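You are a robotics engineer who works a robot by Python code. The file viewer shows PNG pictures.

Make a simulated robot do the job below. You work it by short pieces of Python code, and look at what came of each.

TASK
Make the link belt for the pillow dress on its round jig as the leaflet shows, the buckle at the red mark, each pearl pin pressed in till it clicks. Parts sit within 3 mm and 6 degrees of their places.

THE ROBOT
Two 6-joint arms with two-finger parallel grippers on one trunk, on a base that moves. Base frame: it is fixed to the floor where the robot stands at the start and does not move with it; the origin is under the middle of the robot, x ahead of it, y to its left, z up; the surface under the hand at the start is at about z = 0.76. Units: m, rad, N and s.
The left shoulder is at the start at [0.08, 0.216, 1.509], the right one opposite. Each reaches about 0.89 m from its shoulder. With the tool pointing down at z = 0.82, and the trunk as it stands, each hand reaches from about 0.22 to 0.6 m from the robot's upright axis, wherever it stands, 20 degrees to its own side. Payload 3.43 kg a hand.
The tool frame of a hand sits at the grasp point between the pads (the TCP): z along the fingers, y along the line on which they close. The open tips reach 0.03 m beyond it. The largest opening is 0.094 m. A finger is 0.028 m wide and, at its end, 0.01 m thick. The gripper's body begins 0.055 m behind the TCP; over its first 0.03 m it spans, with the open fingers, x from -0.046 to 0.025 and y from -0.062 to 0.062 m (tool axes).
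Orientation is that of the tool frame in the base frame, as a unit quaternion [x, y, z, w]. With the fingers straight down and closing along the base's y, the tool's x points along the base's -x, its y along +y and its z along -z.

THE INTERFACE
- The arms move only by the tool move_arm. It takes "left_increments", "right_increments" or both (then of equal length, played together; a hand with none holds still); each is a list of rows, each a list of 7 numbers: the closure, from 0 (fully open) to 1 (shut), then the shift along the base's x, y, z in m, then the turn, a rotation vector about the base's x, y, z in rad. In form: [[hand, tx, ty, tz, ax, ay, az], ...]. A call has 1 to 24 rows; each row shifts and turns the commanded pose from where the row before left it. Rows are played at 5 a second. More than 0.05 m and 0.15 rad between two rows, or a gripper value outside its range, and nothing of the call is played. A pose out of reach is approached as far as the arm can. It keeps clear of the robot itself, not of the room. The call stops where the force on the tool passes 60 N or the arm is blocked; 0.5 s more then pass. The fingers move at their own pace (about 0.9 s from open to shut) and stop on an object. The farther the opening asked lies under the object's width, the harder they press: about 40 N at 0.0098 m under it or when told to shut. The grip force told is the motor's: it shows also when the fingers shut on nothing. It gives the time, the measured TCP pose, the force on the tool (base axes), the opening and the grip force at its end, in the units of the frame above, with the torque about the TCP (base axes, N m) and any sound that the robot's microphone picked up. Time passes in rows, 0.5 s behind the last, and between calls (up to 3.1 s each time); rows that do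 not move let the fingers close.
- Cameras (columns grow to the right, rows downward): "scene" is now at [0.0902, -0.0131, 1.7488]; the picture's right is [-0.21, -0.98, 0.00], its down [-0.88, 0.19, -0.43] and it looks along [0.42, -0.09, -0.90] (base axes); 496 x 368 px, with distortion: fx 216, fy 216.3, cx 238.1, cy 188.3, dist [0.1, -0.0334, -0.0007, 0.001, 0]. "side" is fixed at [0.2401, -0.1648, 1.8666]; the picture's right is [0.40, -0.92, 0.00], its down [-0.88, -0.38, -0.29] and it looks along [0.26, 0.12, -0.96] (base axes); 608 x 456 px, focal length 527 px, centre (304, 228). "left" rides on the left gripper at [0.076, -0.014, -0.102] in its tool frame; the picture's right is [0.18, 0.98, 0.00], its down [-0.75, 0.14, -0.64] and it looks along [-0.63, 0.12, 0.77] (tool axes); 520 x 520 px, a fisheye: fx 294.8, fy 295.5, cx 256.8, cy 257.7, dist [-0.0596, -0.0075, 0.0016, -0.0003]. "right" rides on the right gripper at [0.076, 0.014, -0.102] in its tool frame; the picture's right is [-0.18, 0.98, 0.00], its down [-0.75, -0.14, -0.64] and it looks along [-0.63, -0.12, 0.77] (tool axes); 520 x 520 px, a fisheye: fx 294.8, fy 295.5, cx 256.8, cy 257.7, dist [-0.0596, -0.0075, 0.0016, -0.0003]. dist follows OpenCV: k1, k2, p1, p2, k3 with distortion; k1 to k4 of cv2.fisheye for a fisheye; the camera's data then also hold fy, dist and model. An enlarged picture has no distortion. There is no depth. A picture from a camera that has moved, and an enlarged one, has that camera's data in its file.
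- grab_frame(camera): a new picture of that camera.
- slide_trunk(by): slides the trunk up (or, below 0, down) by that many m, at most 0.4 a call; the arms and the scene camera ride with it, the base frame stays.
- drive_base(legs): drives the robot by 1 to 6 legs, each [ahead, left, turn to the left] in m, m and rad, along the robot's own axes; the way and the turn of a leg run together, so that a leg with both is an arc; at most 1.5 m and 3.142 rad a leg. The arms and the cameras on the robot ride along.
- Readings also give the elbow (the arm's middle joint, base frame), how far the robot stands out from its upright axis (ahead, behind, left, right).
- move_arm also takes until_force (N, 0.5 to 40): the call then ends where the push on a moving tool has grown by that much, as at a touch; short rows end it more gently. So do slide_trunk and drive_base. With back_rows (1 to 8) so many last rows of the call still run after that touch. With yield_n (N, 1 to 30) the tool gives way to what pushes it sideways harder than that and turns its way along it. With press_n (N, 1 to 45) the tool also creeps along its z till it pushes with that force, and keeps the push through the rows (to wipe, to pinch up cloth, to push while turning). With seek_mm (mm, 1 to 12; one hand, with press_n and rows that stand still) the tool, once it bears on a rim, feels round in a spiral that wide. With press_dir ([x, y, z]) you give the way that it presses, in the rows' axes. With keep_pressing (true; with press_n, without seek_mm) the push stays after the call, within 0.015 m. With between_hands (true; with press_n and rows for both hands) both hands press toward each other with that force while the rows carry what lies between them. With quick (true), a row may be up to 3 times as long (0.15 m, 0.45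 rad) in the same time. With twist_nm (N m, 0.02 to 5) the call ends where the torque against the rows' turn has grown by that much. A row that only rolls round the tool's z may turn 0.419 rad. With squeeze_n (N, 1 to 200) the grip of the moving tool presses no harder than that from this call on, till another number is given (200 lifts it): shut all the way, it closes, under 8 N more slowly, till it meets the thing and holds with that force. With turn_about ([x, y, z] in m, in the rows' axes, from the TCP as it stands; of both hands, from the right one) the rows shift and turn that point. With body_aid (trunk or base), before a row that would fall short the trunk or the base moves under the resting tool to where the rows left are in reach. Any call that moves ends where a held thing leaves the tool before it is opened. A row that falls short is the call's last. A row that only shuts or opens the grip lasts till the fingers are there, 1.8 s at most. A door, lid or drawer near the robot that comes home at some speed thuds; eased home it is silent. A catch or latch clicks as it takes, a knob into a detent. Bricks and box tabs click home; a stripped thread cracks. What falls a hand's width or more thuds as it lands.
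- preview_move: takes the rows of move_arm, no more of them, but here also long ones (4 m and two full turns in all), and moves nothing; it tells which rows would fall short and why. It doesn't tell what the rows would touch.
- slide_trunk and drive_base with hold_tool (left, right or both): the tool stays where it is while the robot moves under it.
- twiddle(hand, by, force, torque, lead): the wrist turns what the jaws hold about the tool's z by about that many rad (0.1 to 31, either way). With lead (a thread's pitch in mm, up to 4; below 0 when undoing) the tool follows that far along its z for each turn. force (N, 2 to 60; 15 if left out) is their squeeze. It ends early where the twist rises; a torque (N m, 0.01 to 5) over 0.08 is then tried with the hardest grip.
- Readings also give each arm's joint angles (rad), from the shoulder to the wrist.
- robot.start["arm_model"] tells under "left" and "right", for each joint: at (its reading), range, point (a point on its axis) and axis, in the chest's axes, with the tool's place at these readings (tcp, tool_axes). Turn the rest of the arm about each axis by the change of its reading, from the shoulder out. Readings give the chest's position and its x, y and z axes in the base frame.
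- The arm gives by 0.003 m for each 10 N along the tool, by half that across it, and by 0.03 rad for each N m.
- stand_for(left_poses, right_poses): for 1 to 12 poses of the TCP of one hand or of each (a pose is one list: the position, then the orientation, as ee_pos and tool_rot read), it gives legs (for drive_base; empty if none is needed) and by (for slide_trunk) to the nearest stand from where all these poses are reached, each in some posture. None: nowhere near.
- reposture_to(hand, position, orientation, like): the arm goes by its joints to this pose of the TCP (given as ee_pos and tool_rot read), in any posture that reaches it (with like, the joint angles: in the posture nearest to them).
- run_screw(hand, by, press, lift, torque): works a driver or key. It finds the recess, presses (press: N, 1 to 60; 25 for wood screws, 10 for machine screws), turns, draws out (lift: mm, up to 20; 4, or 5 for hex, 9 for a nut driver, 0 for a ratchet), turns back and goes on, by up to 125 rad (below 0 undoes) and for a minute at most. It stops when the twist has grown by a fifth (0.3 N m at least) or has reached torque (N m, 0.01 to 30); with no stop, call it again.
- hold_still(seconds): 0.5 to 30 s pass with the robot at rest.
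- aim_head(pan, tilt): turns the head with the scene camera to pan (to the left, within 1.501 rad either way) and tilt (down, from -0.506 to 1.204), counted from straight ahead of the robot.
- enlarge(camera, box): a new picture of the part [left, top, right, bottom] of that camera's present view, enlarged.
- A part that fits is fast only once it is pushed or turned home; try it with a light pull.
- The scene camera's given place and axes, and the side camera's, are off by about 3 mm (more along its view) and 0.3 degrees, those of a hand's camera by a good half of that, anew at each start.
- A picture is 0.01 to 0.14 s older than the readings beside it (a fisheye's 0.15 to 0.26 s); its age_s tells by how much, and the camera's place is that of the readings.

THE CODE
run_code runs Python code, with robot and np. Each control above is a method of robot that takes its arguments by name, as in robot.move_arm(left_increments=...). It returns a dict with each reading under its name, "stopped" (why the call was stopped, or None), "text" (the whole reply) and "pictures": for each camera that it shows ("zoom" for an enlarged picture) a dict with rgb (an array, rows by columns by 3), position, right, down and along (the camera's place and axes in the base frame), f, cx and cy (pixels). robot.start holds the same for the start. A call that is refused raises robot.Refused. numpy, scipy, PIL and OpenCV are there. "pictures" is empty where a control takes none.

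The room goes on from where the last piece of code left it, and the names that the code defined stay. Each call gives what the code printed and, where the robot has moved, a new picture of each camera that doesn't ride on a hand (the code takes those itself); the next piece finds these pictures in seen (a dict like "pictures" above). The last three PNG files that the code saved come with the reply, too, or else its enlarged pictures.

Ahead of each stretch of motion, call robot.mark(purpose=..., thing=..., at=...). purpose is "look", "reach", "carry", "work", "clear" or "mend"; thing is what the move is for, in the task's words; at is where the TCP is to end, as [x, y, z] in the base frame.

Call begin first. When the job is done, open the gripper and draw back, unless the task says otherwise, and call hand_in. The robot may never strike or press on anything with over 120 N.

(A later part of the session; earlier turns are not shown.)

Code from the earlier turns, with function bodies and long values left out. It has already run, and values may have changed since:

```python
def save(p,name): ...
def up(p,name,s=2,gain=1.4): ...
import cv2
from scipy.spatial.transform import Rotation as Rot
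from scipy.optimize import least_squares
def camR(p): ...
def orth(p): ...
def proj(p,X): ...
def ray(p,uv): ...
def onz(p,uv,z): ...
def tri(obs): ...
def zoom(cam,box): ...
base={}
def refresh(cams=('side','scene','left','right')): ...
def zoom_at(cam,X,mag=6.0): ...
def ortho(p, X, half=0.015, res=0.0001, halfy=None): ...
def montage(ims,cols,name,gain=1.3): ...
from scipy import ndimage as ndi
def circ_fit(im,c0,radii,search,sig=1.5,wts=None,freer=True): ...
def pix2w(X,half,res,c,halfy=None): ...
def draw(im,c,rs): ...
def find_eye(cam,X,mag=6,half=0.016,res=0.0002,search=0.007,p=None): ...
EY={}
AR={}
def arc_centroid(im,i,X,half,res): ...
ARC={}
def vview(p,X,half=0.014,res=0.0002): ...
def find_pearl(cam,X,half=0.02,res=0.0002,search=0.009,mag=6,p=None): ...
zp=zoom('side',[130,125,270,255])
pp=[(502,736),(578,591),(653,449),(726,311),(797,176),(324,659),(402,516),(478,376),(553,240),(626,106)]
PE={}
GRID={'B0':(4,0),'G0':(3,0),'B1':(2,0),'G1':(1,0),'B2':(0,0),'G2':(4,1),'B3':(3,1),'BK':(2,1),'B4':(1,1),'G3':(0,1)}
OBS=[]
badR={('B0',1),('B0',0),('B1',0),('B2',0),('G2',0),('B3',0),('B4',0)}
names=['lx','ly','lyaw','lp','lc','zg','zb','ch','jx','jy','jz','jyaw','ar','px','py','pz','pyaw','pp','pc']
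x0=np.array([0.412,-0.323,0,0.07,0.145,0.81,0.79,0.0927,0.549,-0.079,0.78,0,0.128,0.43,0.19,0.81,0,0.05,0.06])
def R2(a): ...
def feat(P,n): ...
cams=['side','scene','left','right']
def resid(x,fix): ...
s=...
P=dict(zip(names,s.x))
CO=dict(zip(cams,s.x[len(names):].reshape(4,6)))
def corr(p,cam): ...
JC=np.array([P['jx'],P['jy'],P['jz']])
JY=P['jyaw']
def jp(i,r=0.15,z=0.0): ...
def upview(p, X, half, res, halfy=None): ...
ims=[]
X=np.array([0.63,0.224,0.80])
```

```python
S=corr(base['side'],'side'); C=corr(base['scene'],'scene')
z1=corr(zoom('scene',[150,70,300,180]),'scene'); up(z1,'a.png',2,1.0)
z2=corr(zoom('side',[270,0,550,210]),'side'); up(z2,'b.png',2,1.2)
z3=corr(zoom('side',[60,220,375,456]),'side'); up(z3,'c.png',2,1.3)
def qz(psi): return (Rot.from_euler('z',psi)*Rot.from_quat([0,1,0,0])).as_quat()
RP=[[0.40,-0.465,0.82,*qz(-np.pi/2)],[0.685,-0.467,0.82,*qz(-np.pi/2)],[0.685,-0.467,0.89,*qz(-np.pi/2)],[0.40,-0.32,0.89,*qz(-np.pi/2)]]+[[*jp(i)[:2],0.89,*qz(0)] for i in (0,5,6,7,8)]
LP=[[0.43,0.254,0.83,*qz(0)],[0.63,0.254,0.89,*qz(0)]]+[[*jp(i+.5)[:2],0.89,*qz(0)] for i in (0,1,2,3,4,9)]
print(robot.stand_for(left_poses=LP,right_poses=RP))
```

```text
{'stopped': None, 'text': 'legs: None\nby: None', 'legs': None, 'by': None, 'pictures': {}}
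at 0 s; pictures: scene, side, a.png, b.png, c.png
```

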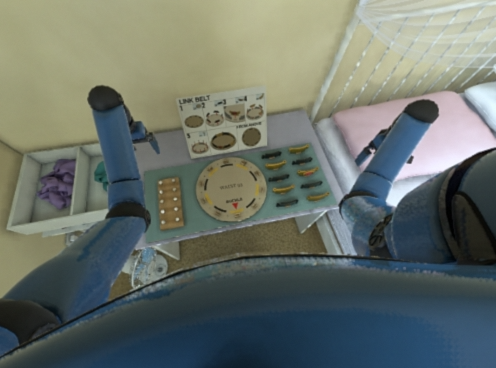

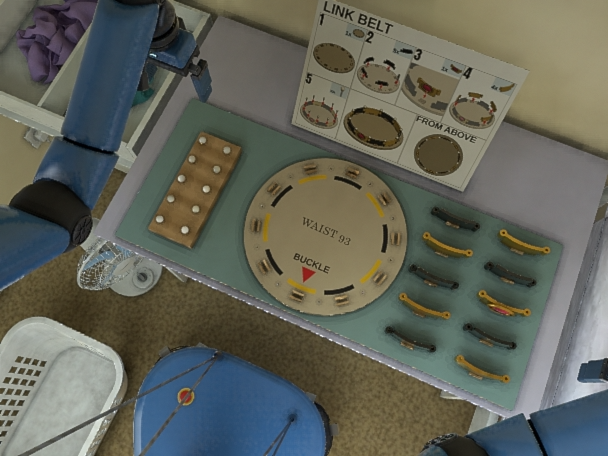

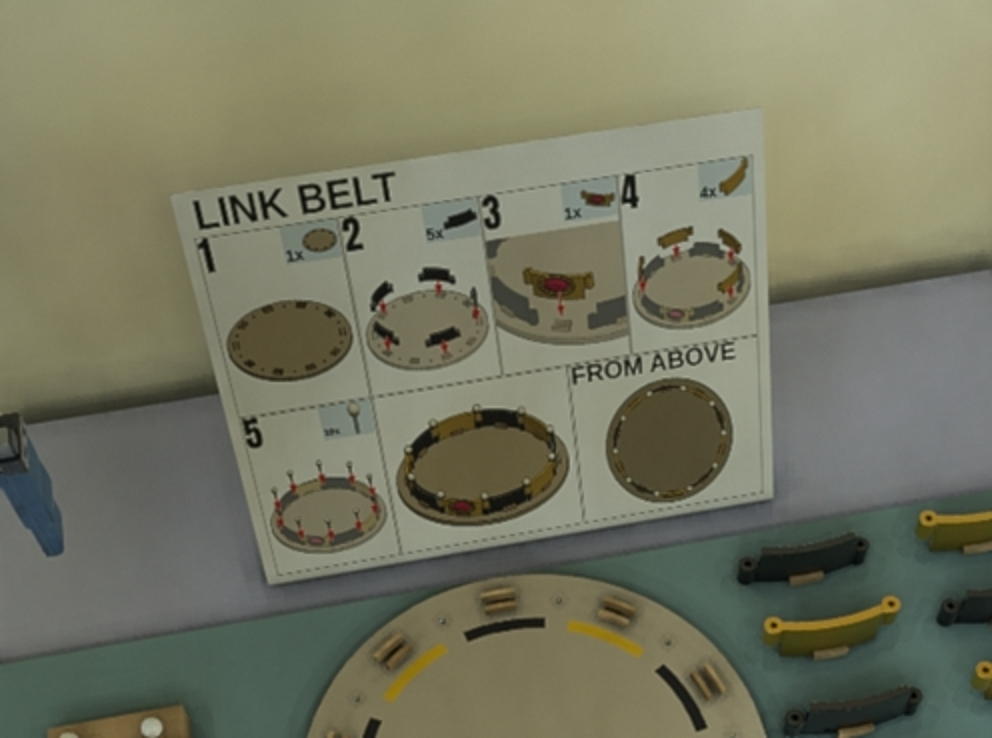

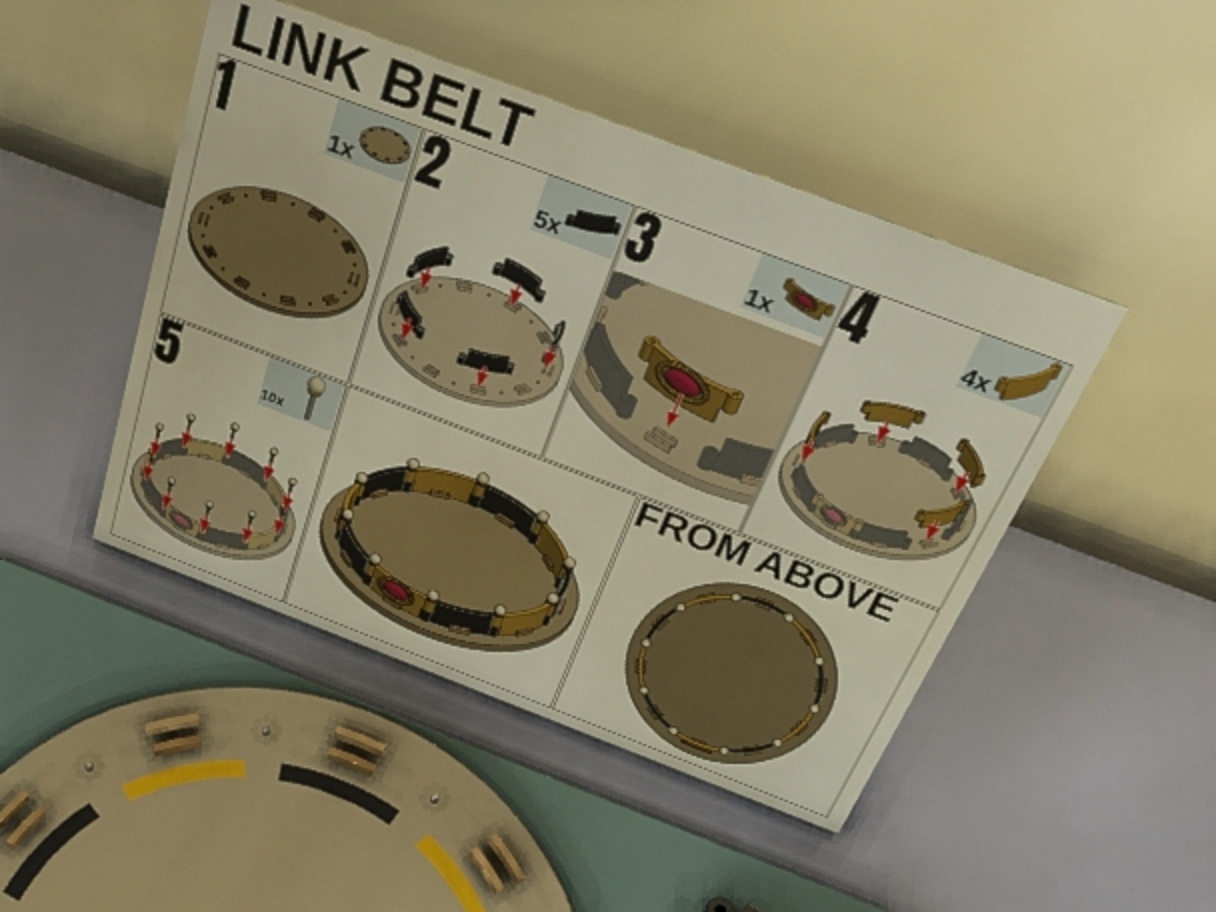

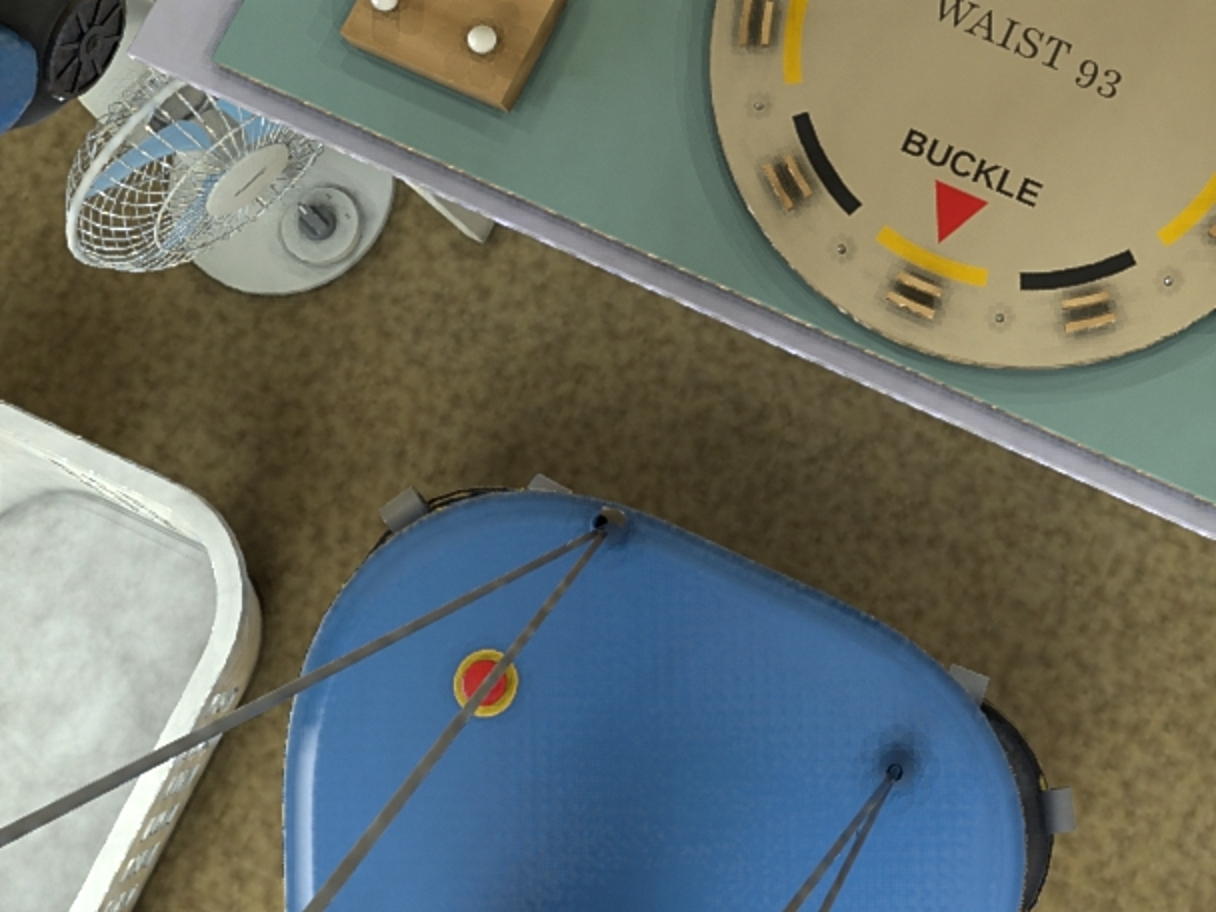

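```python
for a,b,n in [((268,585),(93,538),'bl'),((774,500),(835,833),'br'),((762,108),(1128,308),'tr')]:
    print(n,tri([(z1,(a[0]/2,a[1]/2)),(z2,(b[0]/2,b[1]/2))]))
print('tl',onz(z1,(171/2,195/2),0.95))
for uv,zz,n in [((800,355),0.765,'table edge'),((131,55),0.765,'corner'),((217,63),0.77,'matcorner'),((760,560),0.25,'basefront'),((545,478),0.1,'wheel'),((965,668),0.1,'wheel'),((600,520),0.27,'stay'),((895,772),0.27,'stay'),((300,290),0.02,'fan'),((150,268),0.3,'fan'),((485,240),0.0,'leg'),((260,610),0.1,'basket')]:
    print(n,onz(z3,(uv[0]/2,uv[1]/2),zz).round(3))
AM=robot.start['arm_model']
def fk(hand,q,pts=False):
    m=AM[hand]; R=np.eye(3); t=np.zeros(3); out=[]
    for j in range(7):
        ax=np.array(m['axis'][j],float); p=np.array(m['point'][j]); out.append(R@p+t)
        if np.linalg.norm(ax)<.5: continue
        Rj=Rot.from_rotvec(ax/np.linalg.norm(ax)*(q[j]-m['at'][j])).as_matrix()
        t=R@(p-Rj@p)+t; R=R@Rj
    r=(R@np.array(m['tcp'])+t, R@np.array(m['tool_axes']).T)
    return (r+(out,)) if pts else r
def ikdown(hand,pos,psi,chest):
    # tool straight down; returns joint angles (planar solution)
    m=AM[hand]; sh=np.array(m['point'][1])+chest; w=np.array(pos)+[0,0,0.205]
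    L1=np.linalg.norm(np.array(m['point'][3])-m['point'][1]); L2=np.linalg.norm(np.array(m['point'][5])-m['point'][3])
    d=w-sh; r=np.hypot(d[0],d[1]); D=np.hypot(r,d[2])
    if D>L1+L2: return None
    def ang(a,b): v=np.array(b)-a; return np.arctan2(v[2],np.hypot(v[0],v[1]))
    a10=ang(m['point'][1],m['point'][3]); a20=ang(m['point'][3],m['point'][5])
    a=np.arctan2(d[2],r); a1=a-np.arccos((L1**2+D*D-L2**2)/(2*L1*D)); a2=a+np.arccos((L2**2+D*D-L1**2)/(2*L2*D))
    az=np.arctan2(d[1],d[0]); q=np.zeros(7); q[0]=az if hand=='left' else -az
    q[1]=m['at'][1]+a1-a10; q[3]=m['at'][3]+(a2-a1)-(a20-a10); q[5]=m['at'][5]-(a2-a20)
    q[6]=(psi-az) if hand=='left' else -(psi-az)
    return q,D/(L1+L2),sh[2]+L1*np.sin(a1)
print(ikdown('left',[0.6085,0.2291,1.1112],0,np.array([0,0,1.5074])),ikdown('right',[0.4283,-0.5938,1.0655],0,np.array([0,0,1.5074])))
Rp=[(x,y) for x in (0.405,0.685) for y in (-0.32,-0.466)]+[jp(i)[:2] for i in range(10)]
Lp=[(x,y) for x in (0.43,0.63) for y in (0.194,0.254)]+[jp(i+.5)[:2] for i in range(10)]
for dx in (0,0.05,0.08,0.1,0.12,0.14):
  for dy in (0,-0.05):
    for cz in (1.2,1.25,1.3,1.35,1.4):
        o=[]
        for hand,PP,zs_ in (('right',Rp,(0.815,0.89)),('left',Lp,(0.82,0.89))):
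            rs=[ikdown(hand,[*p,z],0,np.array([dx,dy,cz])) for p in PP for z in zs_]
            o.append(None if any(r is None for r in rs) else (round(max(r[1] for r in rs),3),round(min(r[0][5] for r in rs),2),round(min(r[0][1] for r in rs),2),round(min(r[2] for r in rs),2)))
        if o[0] or o[1]: print(dx,dy,cz,np.array(o[0]),np.array(o[1]))
```

```text
bl (array([0.76977548, 0.10142315, 0.76352922]), [np.float64(0.0001032780731221321), np.float64(0.00010327807312244035)])
br (array([ 0.76513429, -0.31867078,  0.76534514]), [np.float64(0.001160657767539385), np.float64(0.0011606577675394858)])
tr (array([ 0.9187616 , -0.3204331 ,  1.02349736]), [np.float64(3.478898029480027e-05), np.float64(3.478898029493448e-05)])
tl [1.00502531 0.11074517 0.95      ]
table edge [ 0.35  -0.03   0.765]
corner [0.353 0.389 0.765]
matcorner [0.367 0.339 0.77 ]
basefront [ 0.245 -0.004  0.25 ]
wheel [0.234 0.208 0.1  ]
wheel [ 0.235 -0.181  0.1  ]
stay [0.223 0.119 0.27 ]
stay [ 0.147 -0.161  0.27 ]
fan [0.295 0.507 0.02 ]
fan [0.255 0.521 0.3  ]
leg [0.405 0.379 0.   ]
basket [0.042 0.378 0.1  ]
(array([ 0.02514123,  0.56041827,  0.        ,  1.43077416,  0.        ,
       -1.99101244, -0.02514123]), np.float64(0.8224891536758898), np.float64(1.220310806760434)) (array([ 0.82609096,  0.48470843,  0.        ,  1.41061795,  0.        ,
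       -1.89533638, -0.82609096]), np.float64(0.8281583756318985), np.float64(1.204228591756121))
0 0 1.2 [ 0.993 -2.52   0.11   0.84 ] None
0 -0.05 1.2 [ 0.992 -2.53   0.08   0.84 ] None
0.05 0 1.2 [ 0.929 -2.57  -0.01   0.84 ] [ 0.995 -2.56   0.01   0.84 ]
0.05 0 1.25 [ 0.952 -2.39  -0.09   0.89 ] None
0.05 0 1.3 [ 0.98 -2.21 -0.14  0.94] None
0.05 -0.05 1.2 [ 0.929 -2.58  -0.05   0.84 ] [ 0.96 -2.56  0.01  0.84]
0.05 -0.05 1.25 [ 0.952 -2.39  -0.13   0.89 ] [ 0.982 -2.38  -0.06   0.89 ]
0.05 -0.05 1.3 [ 0.981 -2.21  -0.18   0.94 ] None
0.08 0 1.2 [ 0.891 -2.6   -0.09   0.84 ] [ 0.96 -2.59 -0.07  0.84]
0.08 0 1.25 [ 0.915 -2.4   -0.17   0.89 ] [ 0.982 -2.39  -0.15   0.89 ]
0.08 0 1.3 [ 0.944 -2.21  -0.22   0.94 ] None
0.08 0 1.35 [ 0.978 -2.03  -0.24   0.99 ] None
0.08 -0.05 1.2 [ 0.892 -2.61  -0.13   0.84 ] [ 0.923 -2.59  -0.06   0.84 ]
0.08 -0.05 1.25 [ 0.916 -2.4   -0.21   0.89 ] [ 0.946 -2.39  -0.15   0.89 ]
0.08 -0.05 1.3 [ 0.945 -2.21  -0.26   0.94 ] [ 0.974 -2.21  -0.2    0.94 ]
0.08 -0.05 1.35 [ 0.979 -2.03  -0.29   0.99 ] None
0.1 0 1.2 [ 0.866 -2.61  -0.14   0.84 ] [ 0.938 -2.61  -0.12   0.84 ]
0.1 0 1.25 [ 0.891 -2.4   -0.22   0.89 ] [ 0.961 -2.4   -0.2    0.89 ]
0.1 0 1.3 [ 0.921 -2.21  -0.27   0.94 ] [ 0.988 -2.2   -0.26   0.94 ]
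0.1 0 1.35 [ 0.956 -2.03  -0.3    0.99 ] None
0.1 0 1.4 [ 0.994 -1.87  -0.3    1.04 ] None
0.1 -0.05 1.2 [ 0.867 -2.62  -0.19   0.84 ] [ 0.898 -2.61  -0.12   0.84 ]
0.1 -0.05 1.25 [ 0.892 -2.4   -0.27   0.89 ] [ 0.922 -2.4   -0.2    0.89 ]
0.1 -0.05 1.3 [ 0.922 -2.21  -0.32   0.94 ] [ 0.951 -2.21  -0.26   0.94 ]
0.1 -0.05 1.35 [ 0.957 -2.03  -0.34   0.99 ] [ 0.984 -2.03  -0.28   0.99 ]
0.1 -0.05 1.4 [ 0.996 -1.87  -0.34   1.04 ] None
0.12 0 1.2 [ 0.841 -2.62  -0.19   0.84 ] [ 0.918 -2.62  -0.18   0.84 ]
0.12 0 1.25 [ 0.867 -2.4   -0.27   0.89 ] [ 0.941 -2.4   -0.26   0.89 ]
0.12 0 1.3 [ 0.897 -2.2   -0.32   0.94 ] [ 0.969 -2.2   -0.32   0.94 ]
0.12 0 1.35 [ 0.933 -2.03  -0.35   0.99 ] None
0.12 0 1.4 [ 0.973 -1.87  -0.35   1.04 ] None
0.12 -0.05 1.2 [ 0.843 -2.63  -0.24   0.84 ] [ 0.874 -2.62  -0.17   0.84 ]
0.12 -0.05 1.25 [ 0.869 -2.4   -0.33   0.89 ] [ 0.898 -2.4   -0.26   0.89 ]
0.12 -0.05 1.3 [ 0.9  -2.21 -0.38  0.94] [ 0.928 -2.21  -0.32   0.94 ]
0.12 -0.05 1.35 [ 0.935 -2.03  -0.4    0.99 ] [ 0.962 -2.03  -0.34   0.99 ]
0.12 -0.05 1.4 [ 0.975 -1.87  -0.4    1.04 ] [ 1.   -1.87 -0.34  1.04]
0.14 0 1.2 [ 0.816 -2.63  -0.24   0.84 ] [ 0.898 -2.63  -0.24   0.84 ]
0.14 0 1.25 [ 0.843 -2.4   -0.33   0.89 ] [ 0.921 -2.39  -0.32   0.89 ]
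0.14 0 1.3 [ 0.875 -2.21  -0.38   0.94 ] [ 0.95 -2.21 -0.38  0.94]
0.14 0 1.35 [ 0.911 -2.03  -0.4    0.99 ] [ 0.983 -2.03  -0.4    0.99 ]
0.14 0 1.4 [ 0.952 -1.87  -0.4    1.04 ] None
0.14 -0.05 1.2 [ 0.819 -2.63  -0.3    0.84 ] [ 0.85 -2.63 -0.23  0.84]
0.14 -0.05 1.25 [ 0.846 -2.4   -0.39   0.89 ] [ 0.875 -2.4   -0.32   0.89 ]
0.14 -0.05 1.3 [ 0.877 -2.21  -0.44   0.94 ] [ 0.905 -2.21  -0.38   0.94 ]
0.14 -0.05 1.35 [ 0.914 -2.03  -0.46   0.99 ] [ 0.94 -2.03 -0.4   0.99]
0.14 -0.05 1.4 [ 0.955 -1.87  -0.45   1.04 ] [ 0.979 -1.87  -0.4    1.04 ]
at 0 s; pictures: none, as the robot has not moved
```

```python
def ps(p,z,psi): return [float(p[0]),float(p[1]),z,*qz(psi).tolist()]
RP=[ps((0.40,-0.465),0.815,-np.pi/2),ps((0.685,-0.467),0.815,-np.pi/2),ps((0.40,-0.32),0.87,-np.pi/2)]+[ps(jp(i),0.83,0) for i in (0,5,6,7,8,9)]
print('R',robot.stand_for(right_poses=RP)['text'])
LP=[ps((0.43,0.254),0.83,0),ps((0.63,0.254),0.83,0)]+[ps(jp(i+.5),0.84,0) for i in range(10)]
print('L',robot.stand_for(left_poses=LP)['text'])
print('both',robot.stand_for(left_poses=LP,right_poses=RP)['text'])
for i in range(10):
    print(i,robot.stand_for(left_poses=[ps(jp(i+.5),0.84,0)])['text'].replace('\n',' '),'|',robot.stand_for(right_poses=[ps(jp(i),0.83,0)])['text'].replace('\n',' '))
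```

```text
R legs: None
by: None
L legs: [[0.15, -0.15, 0.0]]
by: -0.2
both legs: None
by: None
0 legs: [] by: -0.2 | legs: [] by: -0.1
1 legs: [[0.075, -0.075, 0.0]] by: -0.2 | legs: [] by: -0.1
2 legs: [[0.15, -0.15, 0.0]] by: -0.2 | legs: [] by: -0.2
3 legs: [[0.225, -0.075, 0.0]] by: -0.2 | legs: [[0.075, 0.0, 0.0]] by: -0.2
4 legs: [[0.225, -0.075, 0.0]] by: -0.2 | legs: [[0.15, 0.0, 0.0]] by: -0.2
5 legs: [[0.15, -0.15, 0.0]] by: -0.2 | legs: [[0.225, 0.0, 0.0]] by: -0.2
6 legs: [[0.15, 0.0, 0.0]] by: -0.2 | legs: [[0.225, 0.0, 0.0]] by: -0.2
7 legs: [[0.075, -0.075, 0.0]] by: -0.1 | legs: [[0.15, 0.0, 0.0]] by: -0.2
8 legs: [] by: -0.2 | legs: [[0.075, 0.0, 0.0]] by: -0.2
9 legs: [] by: -0.1 | legs: [] by: -0.2
at 0 s; pictures: scene, side
```

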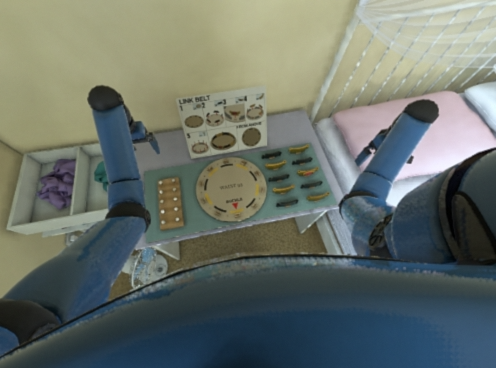

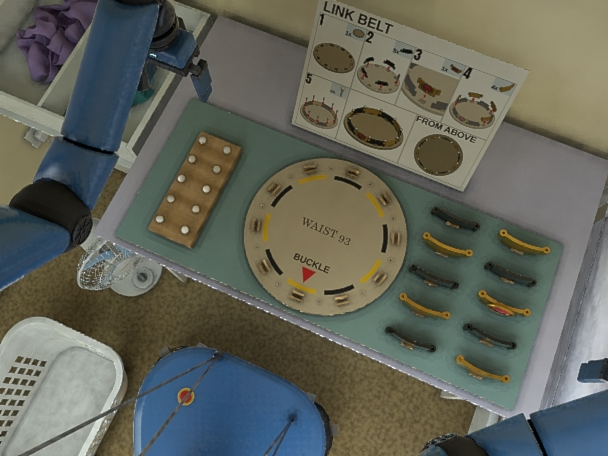

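```python
st=robot.start
def prev(hand,wps,off,cur=None):
    cur=cur or st
    p=np.array(cur[hand+'_ee_pos']); R=Rot.from_quat(cur[hand+'_tool_rot']); psi=(R*Rot.from_quat([0,1,0,0]).inv()).as_rotvec()[2]
    rows=[]
    for w,a in wps:
        w=np.array(w)-off; rows.append([0.5,*(w-p).tolist(),0,0,float(a-psi)]); p=w; psi=a
    return robot.preview_move(**{hand+'_increments':rows})['text']
h=np.pi/2
for off in [np.array([0.12,-0.06,-0.15]),np.array([0.14,-0.06,-0.16])]:
    print(off)
    print(prev('right',[((0.405,-0.465,0.87),-h),((0.405,-0.465,0.815),-h),((0.685,-0.467,0.815),-h),((0.405,-0.32,0.815),-h)]+[((*jp(i)[:2],0.83),-h+i*np.pi/5) for i in range(6)],off))
    print(prev('right',[((0.405,-0.32,0.87),h)]+[((*jp(i)[:2],0.83),h+(i-10)*np.pi/5) for i in range(10,5,-1)],off))
    print(prev('left',[((0.43,0.254,0.87),0),((0.63,0.254,0.82),0)]+[((*jp(i+.5)[:2],0.84),0) for i in range(10)],off))
```

```text
[ 0.12 -0.06 -0.15]
every row is in reach
every row is in reach
left hand would fall short: row 1 (row 1: joint 5 at its end (1 is at the shoulder); short by 0.299 m and 0.0 rad; another posture of the arm reaches the last pose; with body_aid the robot looks for a place from which the rows are in reach)
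[ 0.14 -0.06 -0.16]
right hand would fall short: row 2 (row 2: the arm would meet the robot's body; short by 0.021 m and 0.0 rad; another posture of the arm reaches the last pose; with body_aid the robot looks for a place from which the rows are in reach)
every row is in reach
left hand would fall short: row 1, 2 (row 1: joint 5 at its end (1 is at the shoulder); short by 0.316 m and 0.0 rad; another posture of the arm reaches the last pose; with body_aid the robot looks for a place from which the rows are in reach)
at 0 s; pictures: scene, side
```

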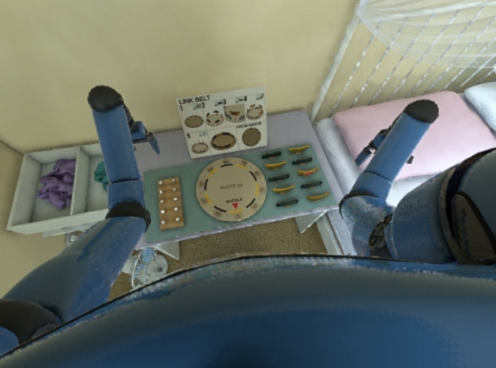

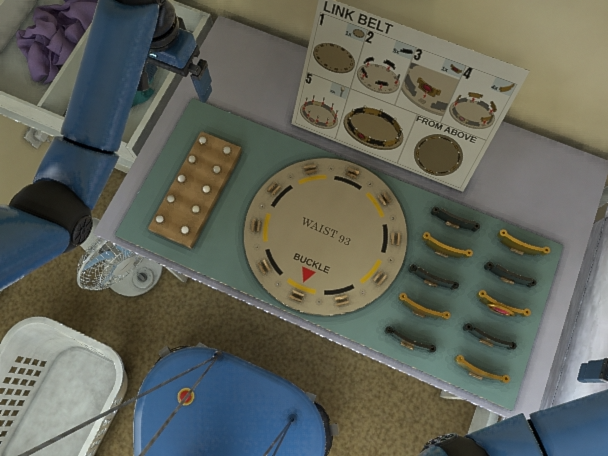

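```python
off=np.array([0.12,-0.06,-0.127])
print(prev('right',[((0.5,-0.55,0.89),-h),((0.405,-0.465,0.89),-h),((0.405,-0.465,0.815),-h),((0.685,-0.467,0.815),-h),((0.405,-0.32,0.815),-h)]+[((*jp(i)[:2],0.83),-h+i*np.pi/5) for i in range(6)],off))
print(prev('right',[((0.5,-0.55,0.89),h),((0.405,-0.465,0.815),h),((0.405,-0.32,0.815),h),((0.405,-0.32,0.89),h)]+[((*jp(i)[:2],0.83),h+(i-10)*np.pi/5) for i in range(10,5,-1)],off))
print(prev('left',[((0.66,0.254,0.90),0),((0.43,0.254,0.90),0),((0.43,0.194,0.83),0),((0.63,0.254,0.83),0)]+[((*jp(i+.5)[:2],0.85),0) for i in range(10)]+[((*jp(i+.5)[:2],0.905),0) for i in range(10)],off))
```

```text
every row is in reach
right hand would fall short: row 3, 4, 5, 6, 7, 8 (row 3: the arm would meet the robot's body; short by 0.122 m and 0.0 rad; another posture of the arm reaches the last pose; with body_aid the robot looks for a place from which the rows are in reach)
every row is in reach
at 0 s; pictures: scene, side
```

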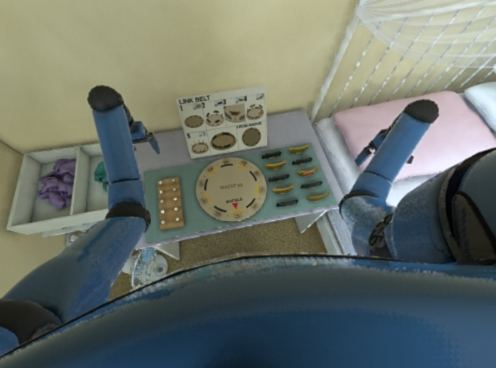

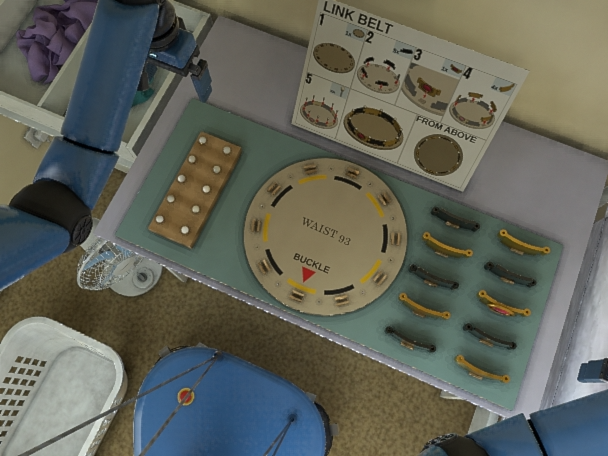

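```python
SAG=0.15*(1-np.cos(np.pi/10))
def stock(k):
    a=feat(P,('eye',k,0)); b=feat(P,('eye',k,1)); c=(a+b)/2
    c[:2]+=R2(P['lyaw'])@np.array([-SAG,0]); c[2]=P['zg']; return c
PLAN=[('B2',-h,1),('B4',-h,3),('B0',-h,5),('B3',h,7),('B1',h,9),('BK',h,0),('G1',h,8),('G0',h,6),('G3',-h,2),('G2',-h,4)]
def place_psi(psi,i): return psi+(i if (psi<0 or i==0) else i-10)*np.pi/5
for off in [np.array([0.125,-0.06,-0.127]),np.array([0.105,-0.06,-0.127]),np.array([0.115,-0.07,-0.127]),np.array([0.115,-0.05,-0.127])]:
    print(off)
    for k,psi,i in PLAN:
        s_=stock(k); j_=jp(i); a=place_psi(psi,i)
        t=prev('right',[((0.55,-0.5,0.89),psi),((*s_[:2],0.885),psi),((*s_[:2],0.816),psi),((*s_[:2],0.885),psi),((*j_[:2],0.885),a),((*j_[:2],0.83),a)],off)
        if 'every' not in t: print(k,t)
    print(prev('left',[((0.66,0.254,0.90),0),((0.43,0.254,0.90),0),((0.43,0.194,0.83),0),((0.63,0.254,0.83),0)]+[((*jp(i+.5)[:2],0.85),0) for i in range(10)],off))
```

```text
[ 0.125 -0.06  -0.127]
every row is in reach
[ 0.105 -0.06  -0.127]
every row is in reach
[ 0.115 -0.07  -0.127]
every row is in reach
[ 0.115 -0.05  -0.127]
every row is in reach
at 0 s; pictures: scene, side
```

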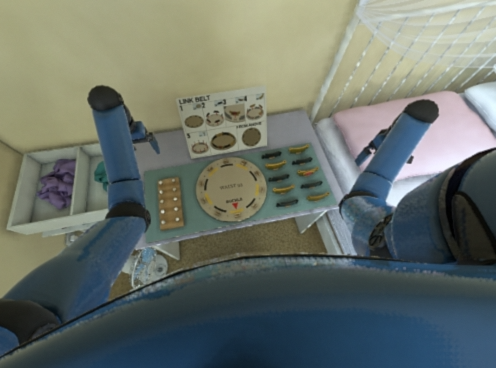

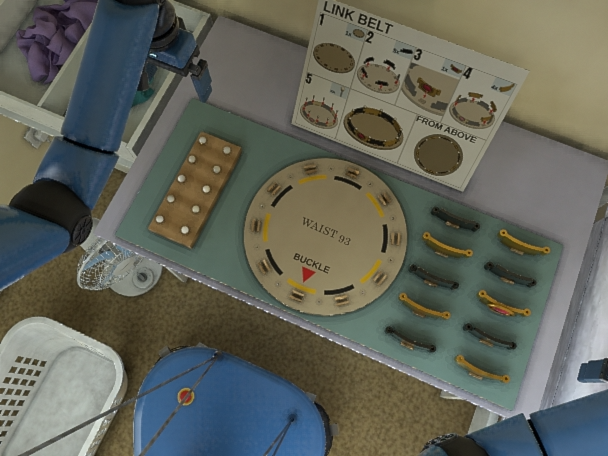

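```python
ST0=dict(robot.start); base0=dict(base)
robot.mark(purpose='reach',thing='black link',at=[0.405,-0.32,0.818])
r=robot.drive_base(legs=[[0.115,-0.06,0.0]]); print(r['text'])
if not r['stopped']:
    r=robot.slide_trunk(by=-0.127); print(r['text'])
st=r
```

```text
clock: 2.0
left_ee_pos: [0.7238, 0.1722, 1.1125]
left_tool_rot: [0.0, 1.0, -0.001, 0.001]
left_wrist_force: [-0.5, 0.3, 0.4]
left_ft_torque: [-0.02, -0.03, 0.01]
left_gripper_width: 0.0941
left_gripper_force: 0.0
left_joint angles: [0.028, 0.559, 0.0, 1.431, 0.0, -1.991, -0.028]
left_elbow: [0.4188, 0.1621, 1.2234]
right_ee_pos: [0.5449, -0.6513, 1.067]
right_tool_rot: [-0.001, 1.0, -0.001, 0.001]
right_wrist_force: [-1.1, 0.6, -0.6]
right_ft_torque: [-0.02, -0.04, -0.02]
right_gripper_width: 0.0937
right_gripper_force: 0.0
right_joint angles: [0.826, 0.482, 0.0, 1.41, 0.0, -1.894, -0.826]
right_elbow: [0.3337, -0.4228, 1.2071]
trunk travel left (down, up): [-0.84, 0.0]
robot x, y, heading: [0.1183, -0.0621, 0.001]
stands out: [0.652, 0.396, 0.363, 0.654]
chest position: [0.1146, -0.0596, 1.5078]
chest axes: [[1.0, 0.0016, 0.0019], [-0.0016, 1.0, -0.001], [-0.0019, 0.001, 1.0]]
head pan, tilt: [-0.213, 1.127]
clock: 4.1
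left_ee_pos: [0.7254, 0.1704, 0.984]
left_tool_rot: [0.0, 1.0, 0.0, 0.0]
left_wrist_force: [-0.1, -0.1, -0.2]
left_ft_torque: [-0.01, 0.01, 0.02]
left_gripper_width: 0.0941
left_gripper_force: 0.1
left_joint angles: [0.028, 0.559, 0.0, 1.435, 0.0, -1.993, -0.028]
left_elbow: [0.421, 0.163, 1.0939]
right_ee_pos: [0.547, -0.6533, 0.9391]
right_tool_rot: [-0.001, 1.0, 0.0, 0.0]
right_wrist_force: [-0.3, 0.3, 0.3]
right_ft_torque: [-0.03, 0.0, -0.01]
right_gripper_width: 0.0937
right_gripper_force: 0.0
right_joint angles: [0.826, 0.483, 0.0, 1.41, 0.0, -1.894, -0.826]
right_elbow: [0.3333, -0.4234, 1.079]
trunk travel left (down, up): [-0.713, 0.127]
robot x, y, heading: [0.1186, -0.0623, 0.001]
stands out: [0.654, 0.396, 0.363, 0.656]
chest position: [0.1179, -0.0605, 1.381]
chest axes: [[1.0, 0.0015, -0.0001], [-0.0015, 1.0, 0.0], [0.0001, 0.0, 1.0]]
head pan, tilt: [-0.213, 1.129]
at 4 s; pictures: scene, side
```

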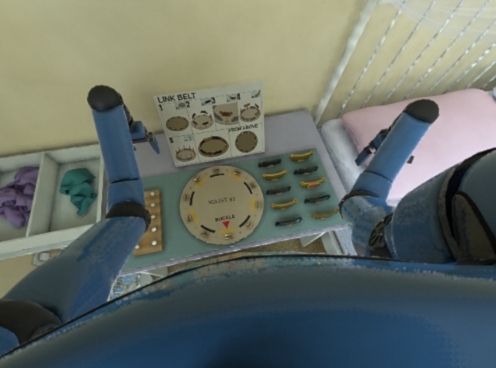

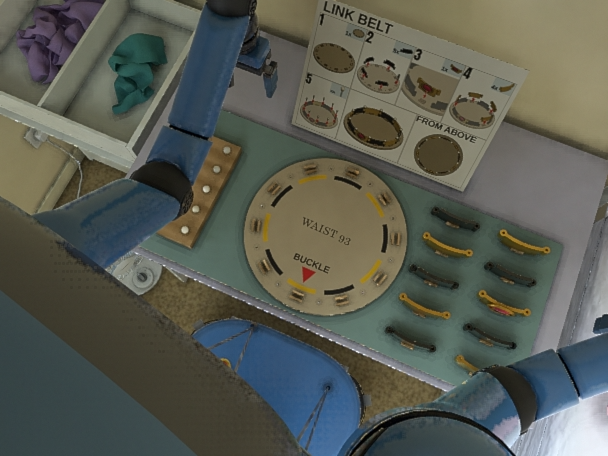

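```python
RD=Rot.from_quat([0,1,0,0])
def Rpsi(psi): return Rot.from_euler('z',psi)*RD
def rd(r,hand): return np.array(r[hand+'_ee_pos'],float),Rot.from_quat(r[hand+'_tool_rot'])
def psi_of(R): return (R*RD.inv()).as_rotvec()
CMD={hd:dict(p=rd(st,hd)[0],psi=psi_of(rd(st,hd)[1])[2],c=0.0) for hd in('left','right')}
def clo(w): return float(np.clip(1-w/0.094,0,1))
def curve(pts,rad=0.03):
    pts=[np.array(p,float) for p in pts]; out=[pts[0]]
    for i in range(1,len(pts)-1):
        a,b,c=pts[i-1:i+2]; la,lc=np.linalg.norm(a-b),np.linalg.norm(c-b)
        rr=rad[i-1] if hasattr(rad,'__len__') else rad
        if la<1e-6 or lc<1e-6: continue
        p0=b+(a-b)/la*min(rr,la*(0.5 if i>1 else 1.0)); p2=b+(c-b)/lc*min(rr,lc*(0.5 if i<len(pts)-2 else 1.0))
        for t in np.linspace(0,1,12): out.append((1-t)**2*p0+2*t*(1-t)*b+t*t*p2)
    out.append(pts[-1]); out=np.array(out); s=np.r_[0,np.cumsum(np.linalg.norm(np.diff(out,axis=0),axis=1))]
    return out,s
def prof(n,ramp=0.25):
    t=(np.arange(n)+.5)/n; v=np.minimum(1,np.minimum(t,1-t)/ramp+0.12); return np.r_[0,np.cumsum(v)/v.sum()]
def plan(hand,wps,psi=None,c=None,v=0.04,w=0.145,rad=0.03,turn=(0,1),grip=(0,0.6),n=None,tilt=(0,0)):
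    C=CMD[hand]; psi=C['psi'] if psi is None else psi; c=C['c'] if c is None else c
    pts,s=curve([C['p']]+list(wps),rad); L=s[-1]; dpsi=psi-C['psi']
    for N in ([n] if n else range(1,60)):
        u=prof(N); pos=np.stack([np.interp(u*L,s,pts[:,k]) for k in range(3)],1) if L>1e-9 else np.repeat(pts[:1],N+1,0)
        t=np.arange(N+1)/N; f=np.clip((t-turn[0])/(turn[1]-turn[0]),0,1); f=np.interp(f,np.linspace(0,1,41),prof(40,0.12))
        if np.linalg.norm(np.diff(pos,axis=0),axis=1).max()<=v and np.abs(np.diff(f)*dpsi).max()<=w: break
    g=np.clip((t-grip[0])/(grip[1]-grip[0]),0,1)
    rows=[[float(C['c']+(c-C['c'])*g[i+1]),*(pos[i+1]-pos[i]).tolist(),float(tilt[0]/N),float(tilt[1]/N),float((f[i+1]-f[i])*dpsi)] for i in range(N)]
    return rows,dict(p=pos[-1].copy(),psi=psi,c=c)
LOG=[]
def short(r,hand):
    p,R=rd(r,hand); t=r['text'].split('\n')
    extra=[l for l in t if not l.startswith(('left_','right_','clock','trunk','robot x','stands out','chest','head pan'))]
    print(hand,'t',r['clock'],'pos',p,'err mm',((p-CMD[hand]['p'])*1000).round(1),'rot',(Rot.from_euler('z',-CMD[hand]['psi'])*R*RD.inv()).as_rotvec().round(4),'F',r[hand+'_wrist_force'],'T',r[hand+'_ft_torque'],'w',r[hand+'_gripper_width'],'gf',r[hand+'_gripper_force'],'chest z',r['chest position'][2],'stopped',r['stopped'],extra)
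def play(plans,**kw):
    global st
    N=max(len(p[0]) for p in plans.values())
    for i in range(0,N,24):
        a={hd+'_increments':(p[0]+[[p[1]['c'],0,0,0,0,0,0]]*(N-len(p[0])))[i:i+24] for hd,p in plans.items()}
        r=robot.move_arm(**a,**kw); st=r
        if r['stopped']: break
    for hd,p in plans.items():
        CMD[hd]=dict(p[1]); short(r,hd)
    LOG.append(r); return r
def go(hand,wps,psi=None,c=None,kw={},**k): return play({hand:plan(hand,wps,psi,c,**k)},**kw)
s_=stock('B2')
pr_=plan('right',[[s_[0]+0.01,s_[1]-0.03,0.88],[s_[0],s_[1],0.858]],-h+P['lyaw'],clo(0.032))
pl_=plan('left',[[0.69,0.20,0.925],[0.63,0.28,0.90]],0,clo(0.034),n=len(pr_[0]))
print(len(pr_[0]),robot.preview_move(left_increments=pl_[0],right_increments=pr_[0])['text'])
robot.mark(purpose='reach',thing='black link',at=[s_[0],s_[1],0.818])
r=play({'left':pl_,'right':pr_}); print(r['text']); print(r['pictures'].keys())
refresh(); up(base['right'],'a.png',2,1.2)
for hd in('left','right'):
    p,R=rd(r,hd); print(R.inv().apply(base[hd]['position']-p))
```

```text
12 every row is in reach
left t 7.1 pos [0.6325 0.2789 0.9005] err mm [ 2.5 -1.1  0.5] rot [ 0.002 -0.002  0.   ] F [-0.1, -0.4, -0.2] T [-0.03, 0.0, -0.03] w 0.0338 gf 0.1 chest z 1.3809 stopped None ["left joints allow a turn about the tool's z of: [2.618, -3.142]", "right joints allow a turn about the tool's z of: [1.571, -4.363]"]
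right t 7.1 pos [ 0.4043 -0.3191  0.8571] err mm [-0.4  1.4 -0.9] rot [-0.0014 -0.0014 -0.0048] F [0.0, 0.5, 0.4] T [0.02, 0.01, -0.01] w 0.0315 gf 0.0 chest z 1.3809 stopped None ["left joints allow a turn about the tool's z of: [2.618, -3.142]", "right joints allow a turn about the tool's z of: [1.571, -4.363]"]
clock: 7.1
left_ee_pos: [0.6325, 0.2789, 0.9005]
left_tool_rot: [0.0, 1.0, 0.001, 0.001]
left_wrist_force: [-0.1, -0.4, -0.2]
left_ft_torque: [-0.03, 0.0, -0.03]
left_gripper_width: 0.0338
left_gripper_force: 0.1
left_joint angles: [0.276, 0.286, 0.0, 1.593, -0.002, -1.878, -0.276]
left_elbow: [0.3311, 0.1941, 1.0424]
right_ee_pos: [0.4043, -0.3191, 0.8571]
right_tool_rot: [0.71, 0.704, -0.001, 0.0]
right_wrist_force: [0.0, 0.5, 0.4]
right_ft_torque: [0.02, 0.01, -0.01]
right_gripper_width: 0.0315
right_gripper_force: 0.0
right_joint angles: [0.209, -0.401, 0.0, 2.18, -0.002, -1.778, 1.37]
right_elbow: [0.092, -0.252, 1.0313]
left joints allow a turn about the tool's z of: [2.618, -3.142]
right joints allow a turn about the tool's z of: [1.571, -4.363]
trunk travel left (down, up): [-0.713, 0.127]
robot x, y, heading: [0.1186, -0.0623, 0.001]
stands out: [0.562, 0.396, 0.387, 0.363]
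chest position: [0.1179, -0.0604, 1.3809]
chest axes: [[1.0, 0.0015, -0.0002], [-0.0015, 1.0, -0.0001], [0.0002, 0.0001, 1.0]]
head pan, tilt: [-0.213, 1.129]
dict_keys([])
[ 0.07549622 -0.01449622 -0.10198039]
[ 0.07697997  0.01440098 -0.10302983]
at 7 s; pictures: scene, side, a.png
```

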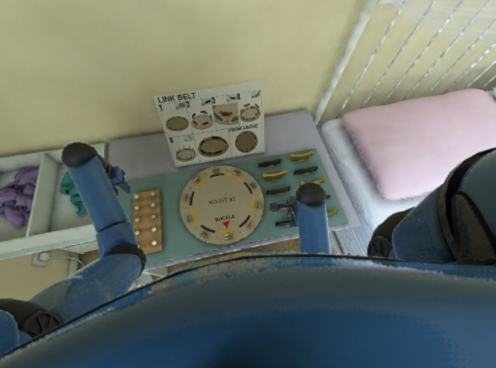

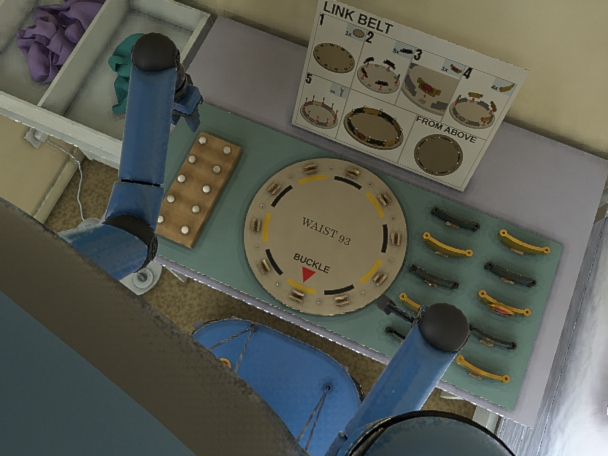

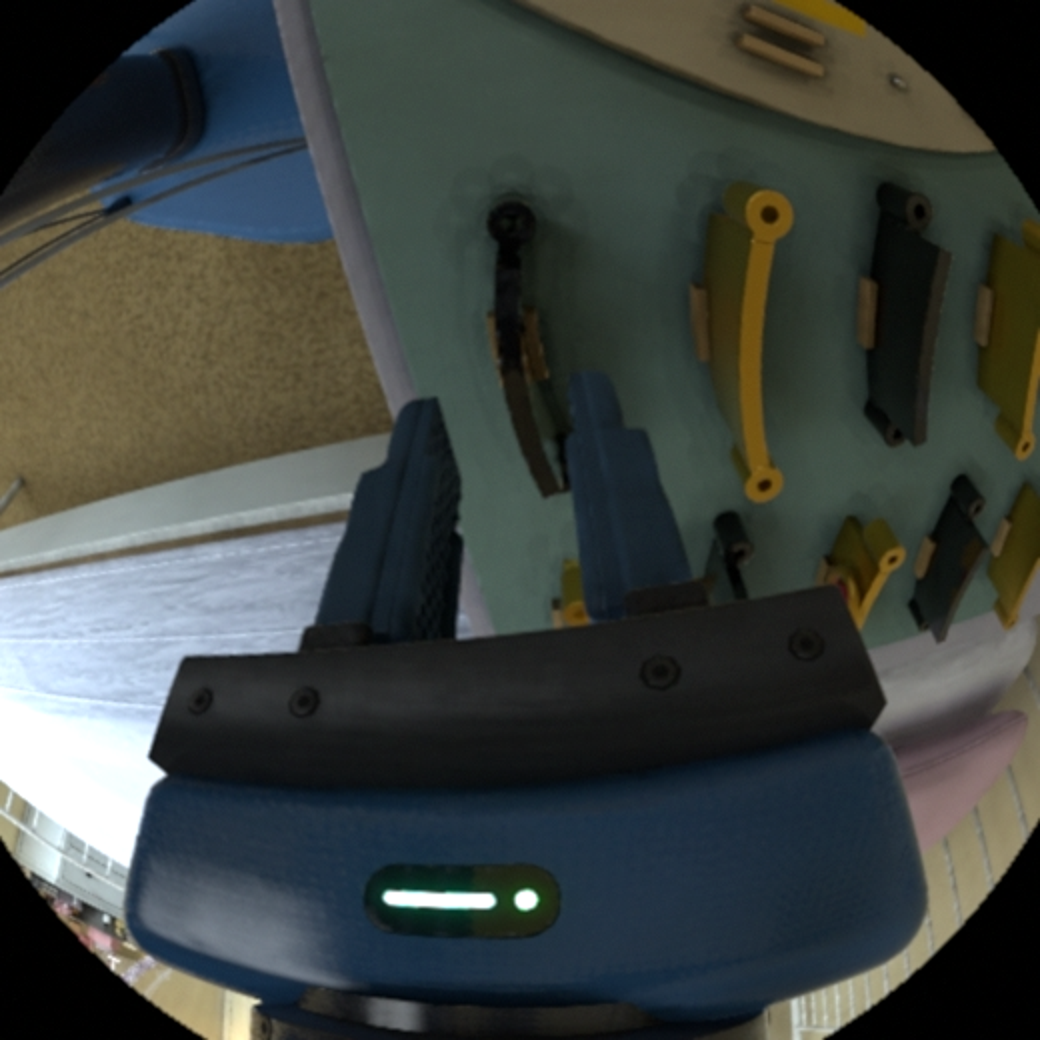

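```python
# mount offsets expressed in camera axes
def mount_from_world(cam,p):
    Rc=orth(p); c=CO[cam]; return np.r_[Rc@c[:3],Rc@c[3:]]
MO={c:mount_from_world(c,base0[c]) for c in ('left','right','scene')}
def cpose(p,m):
    Rc=orth(p); q=dict(p); q['position']=np.array(p['position'])+Rc.T@m[:3]
    R=Rot.from_rotvec(Rc.T@m[3:]).as_matrix()
    for k in('right','down','along'): q[k]=R@np.array(p[k])
    return q
def cz(cam,X,mag=6):
    # zoom at X; returns corrected picture (with raw pose kept)
    b=base[cam]; bb=corr(b,'side') if cam=='side' else cpose(b,MO[cam])
    H,W=b['rgb'].shape[:2]; u,v=proj(bb,X)[0]; w,hh=W/mag/2,H/mag/2
    u=np.clip(u,w,W-w); v=np.clip(v,hh,H-hh); z=zoom(cam,[u-w,v-hh,u+w,v+hh])
    if cam=='side': return corr(z,'side')
    Rc=orth(b); m=MO[cam]; q=dict(z); q['position']=np.array(z['position'])+Rc.T@m[:3]; R=Rot.from_rotvec(Rc.T@m[3:]).as_matrix()
    for k in('right','down','along'): q[k]=R@np.array(z[k])
    return q
def camdir(cam,W):
    bb=cpose(base[cam],MO[cam]); d=orth(bb)@(W-bb['position']); return d/np.linalg.norm(d)
def meas_eye(cam,X,search=0.004,mag=6,res=0.0001):
    p=cz(cam,X,mag); im=ortho(p,X,0.012,res); n=im.shape[0]
    g=np.clip((im/255.)**0.5*255,0,255).astype(np.uint8)
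    c,rs,s=circ_fit(g,(n/2-.5,n/2-.5),[0.0072/res,0.0028/res],search/res,sig=1.5)
    return pix2w(X,0.012,res,c),np.array(rs)*res,draw(g,c,rs)
SHOTS=[]
def new_shot(cam):
    sh=dict(cam=cam,pose={k:np.array(base[cam][k]) for k in('position','right','down','along')},obs=[],ee=rd(st,cam),cmd=dict(CMD[cam])); return sh
sh=new_shot('right'); ims=[]
for k,j in [('B2',0),('G1',0),('G1',1),('B1',0),('G0',1),('BK',0),('B4',0),('B3',0)]:
    X=feat(P,('eye',k,j)); W,rs,im=meas_eye('right',X,mag=5); ims.append(im); print(k,j,((W-X)*1000).round(2),(rs*1000).round(2))
    sh['obs'].append((('eye',k,j),camdir('right',W),0.0001))
montage(ims,4,'a.png',1.1)
print(base['right']['rgb'].shape, cz('right',X)['rgb'].shape)
```

```text
B2 0 [-0.33  1.82  0.  ] [7.16 2.85]
G1 0 [-0.    1.76  0.  ] [7.26 2.81]
G1 1 [-0.03  1.38  0.  ] [7.21 2.78]
B1 0 [0.6  1.81 0.  ] [6.88 2.55]
G0 1 [0.98 1.21 0.  ] [7.25 2.73]
BK 0 [0.39 1.1  0.  ] [7.27 2.7 ]
B4 0 [0.   1.33 0.  ] [7.12 2.72]
B3 0 [0.83 1.11 0.  ] [7.06 2.59]
(520, 520, 3) (520, 520, 3)
at 7 s; pictures: a.png
```

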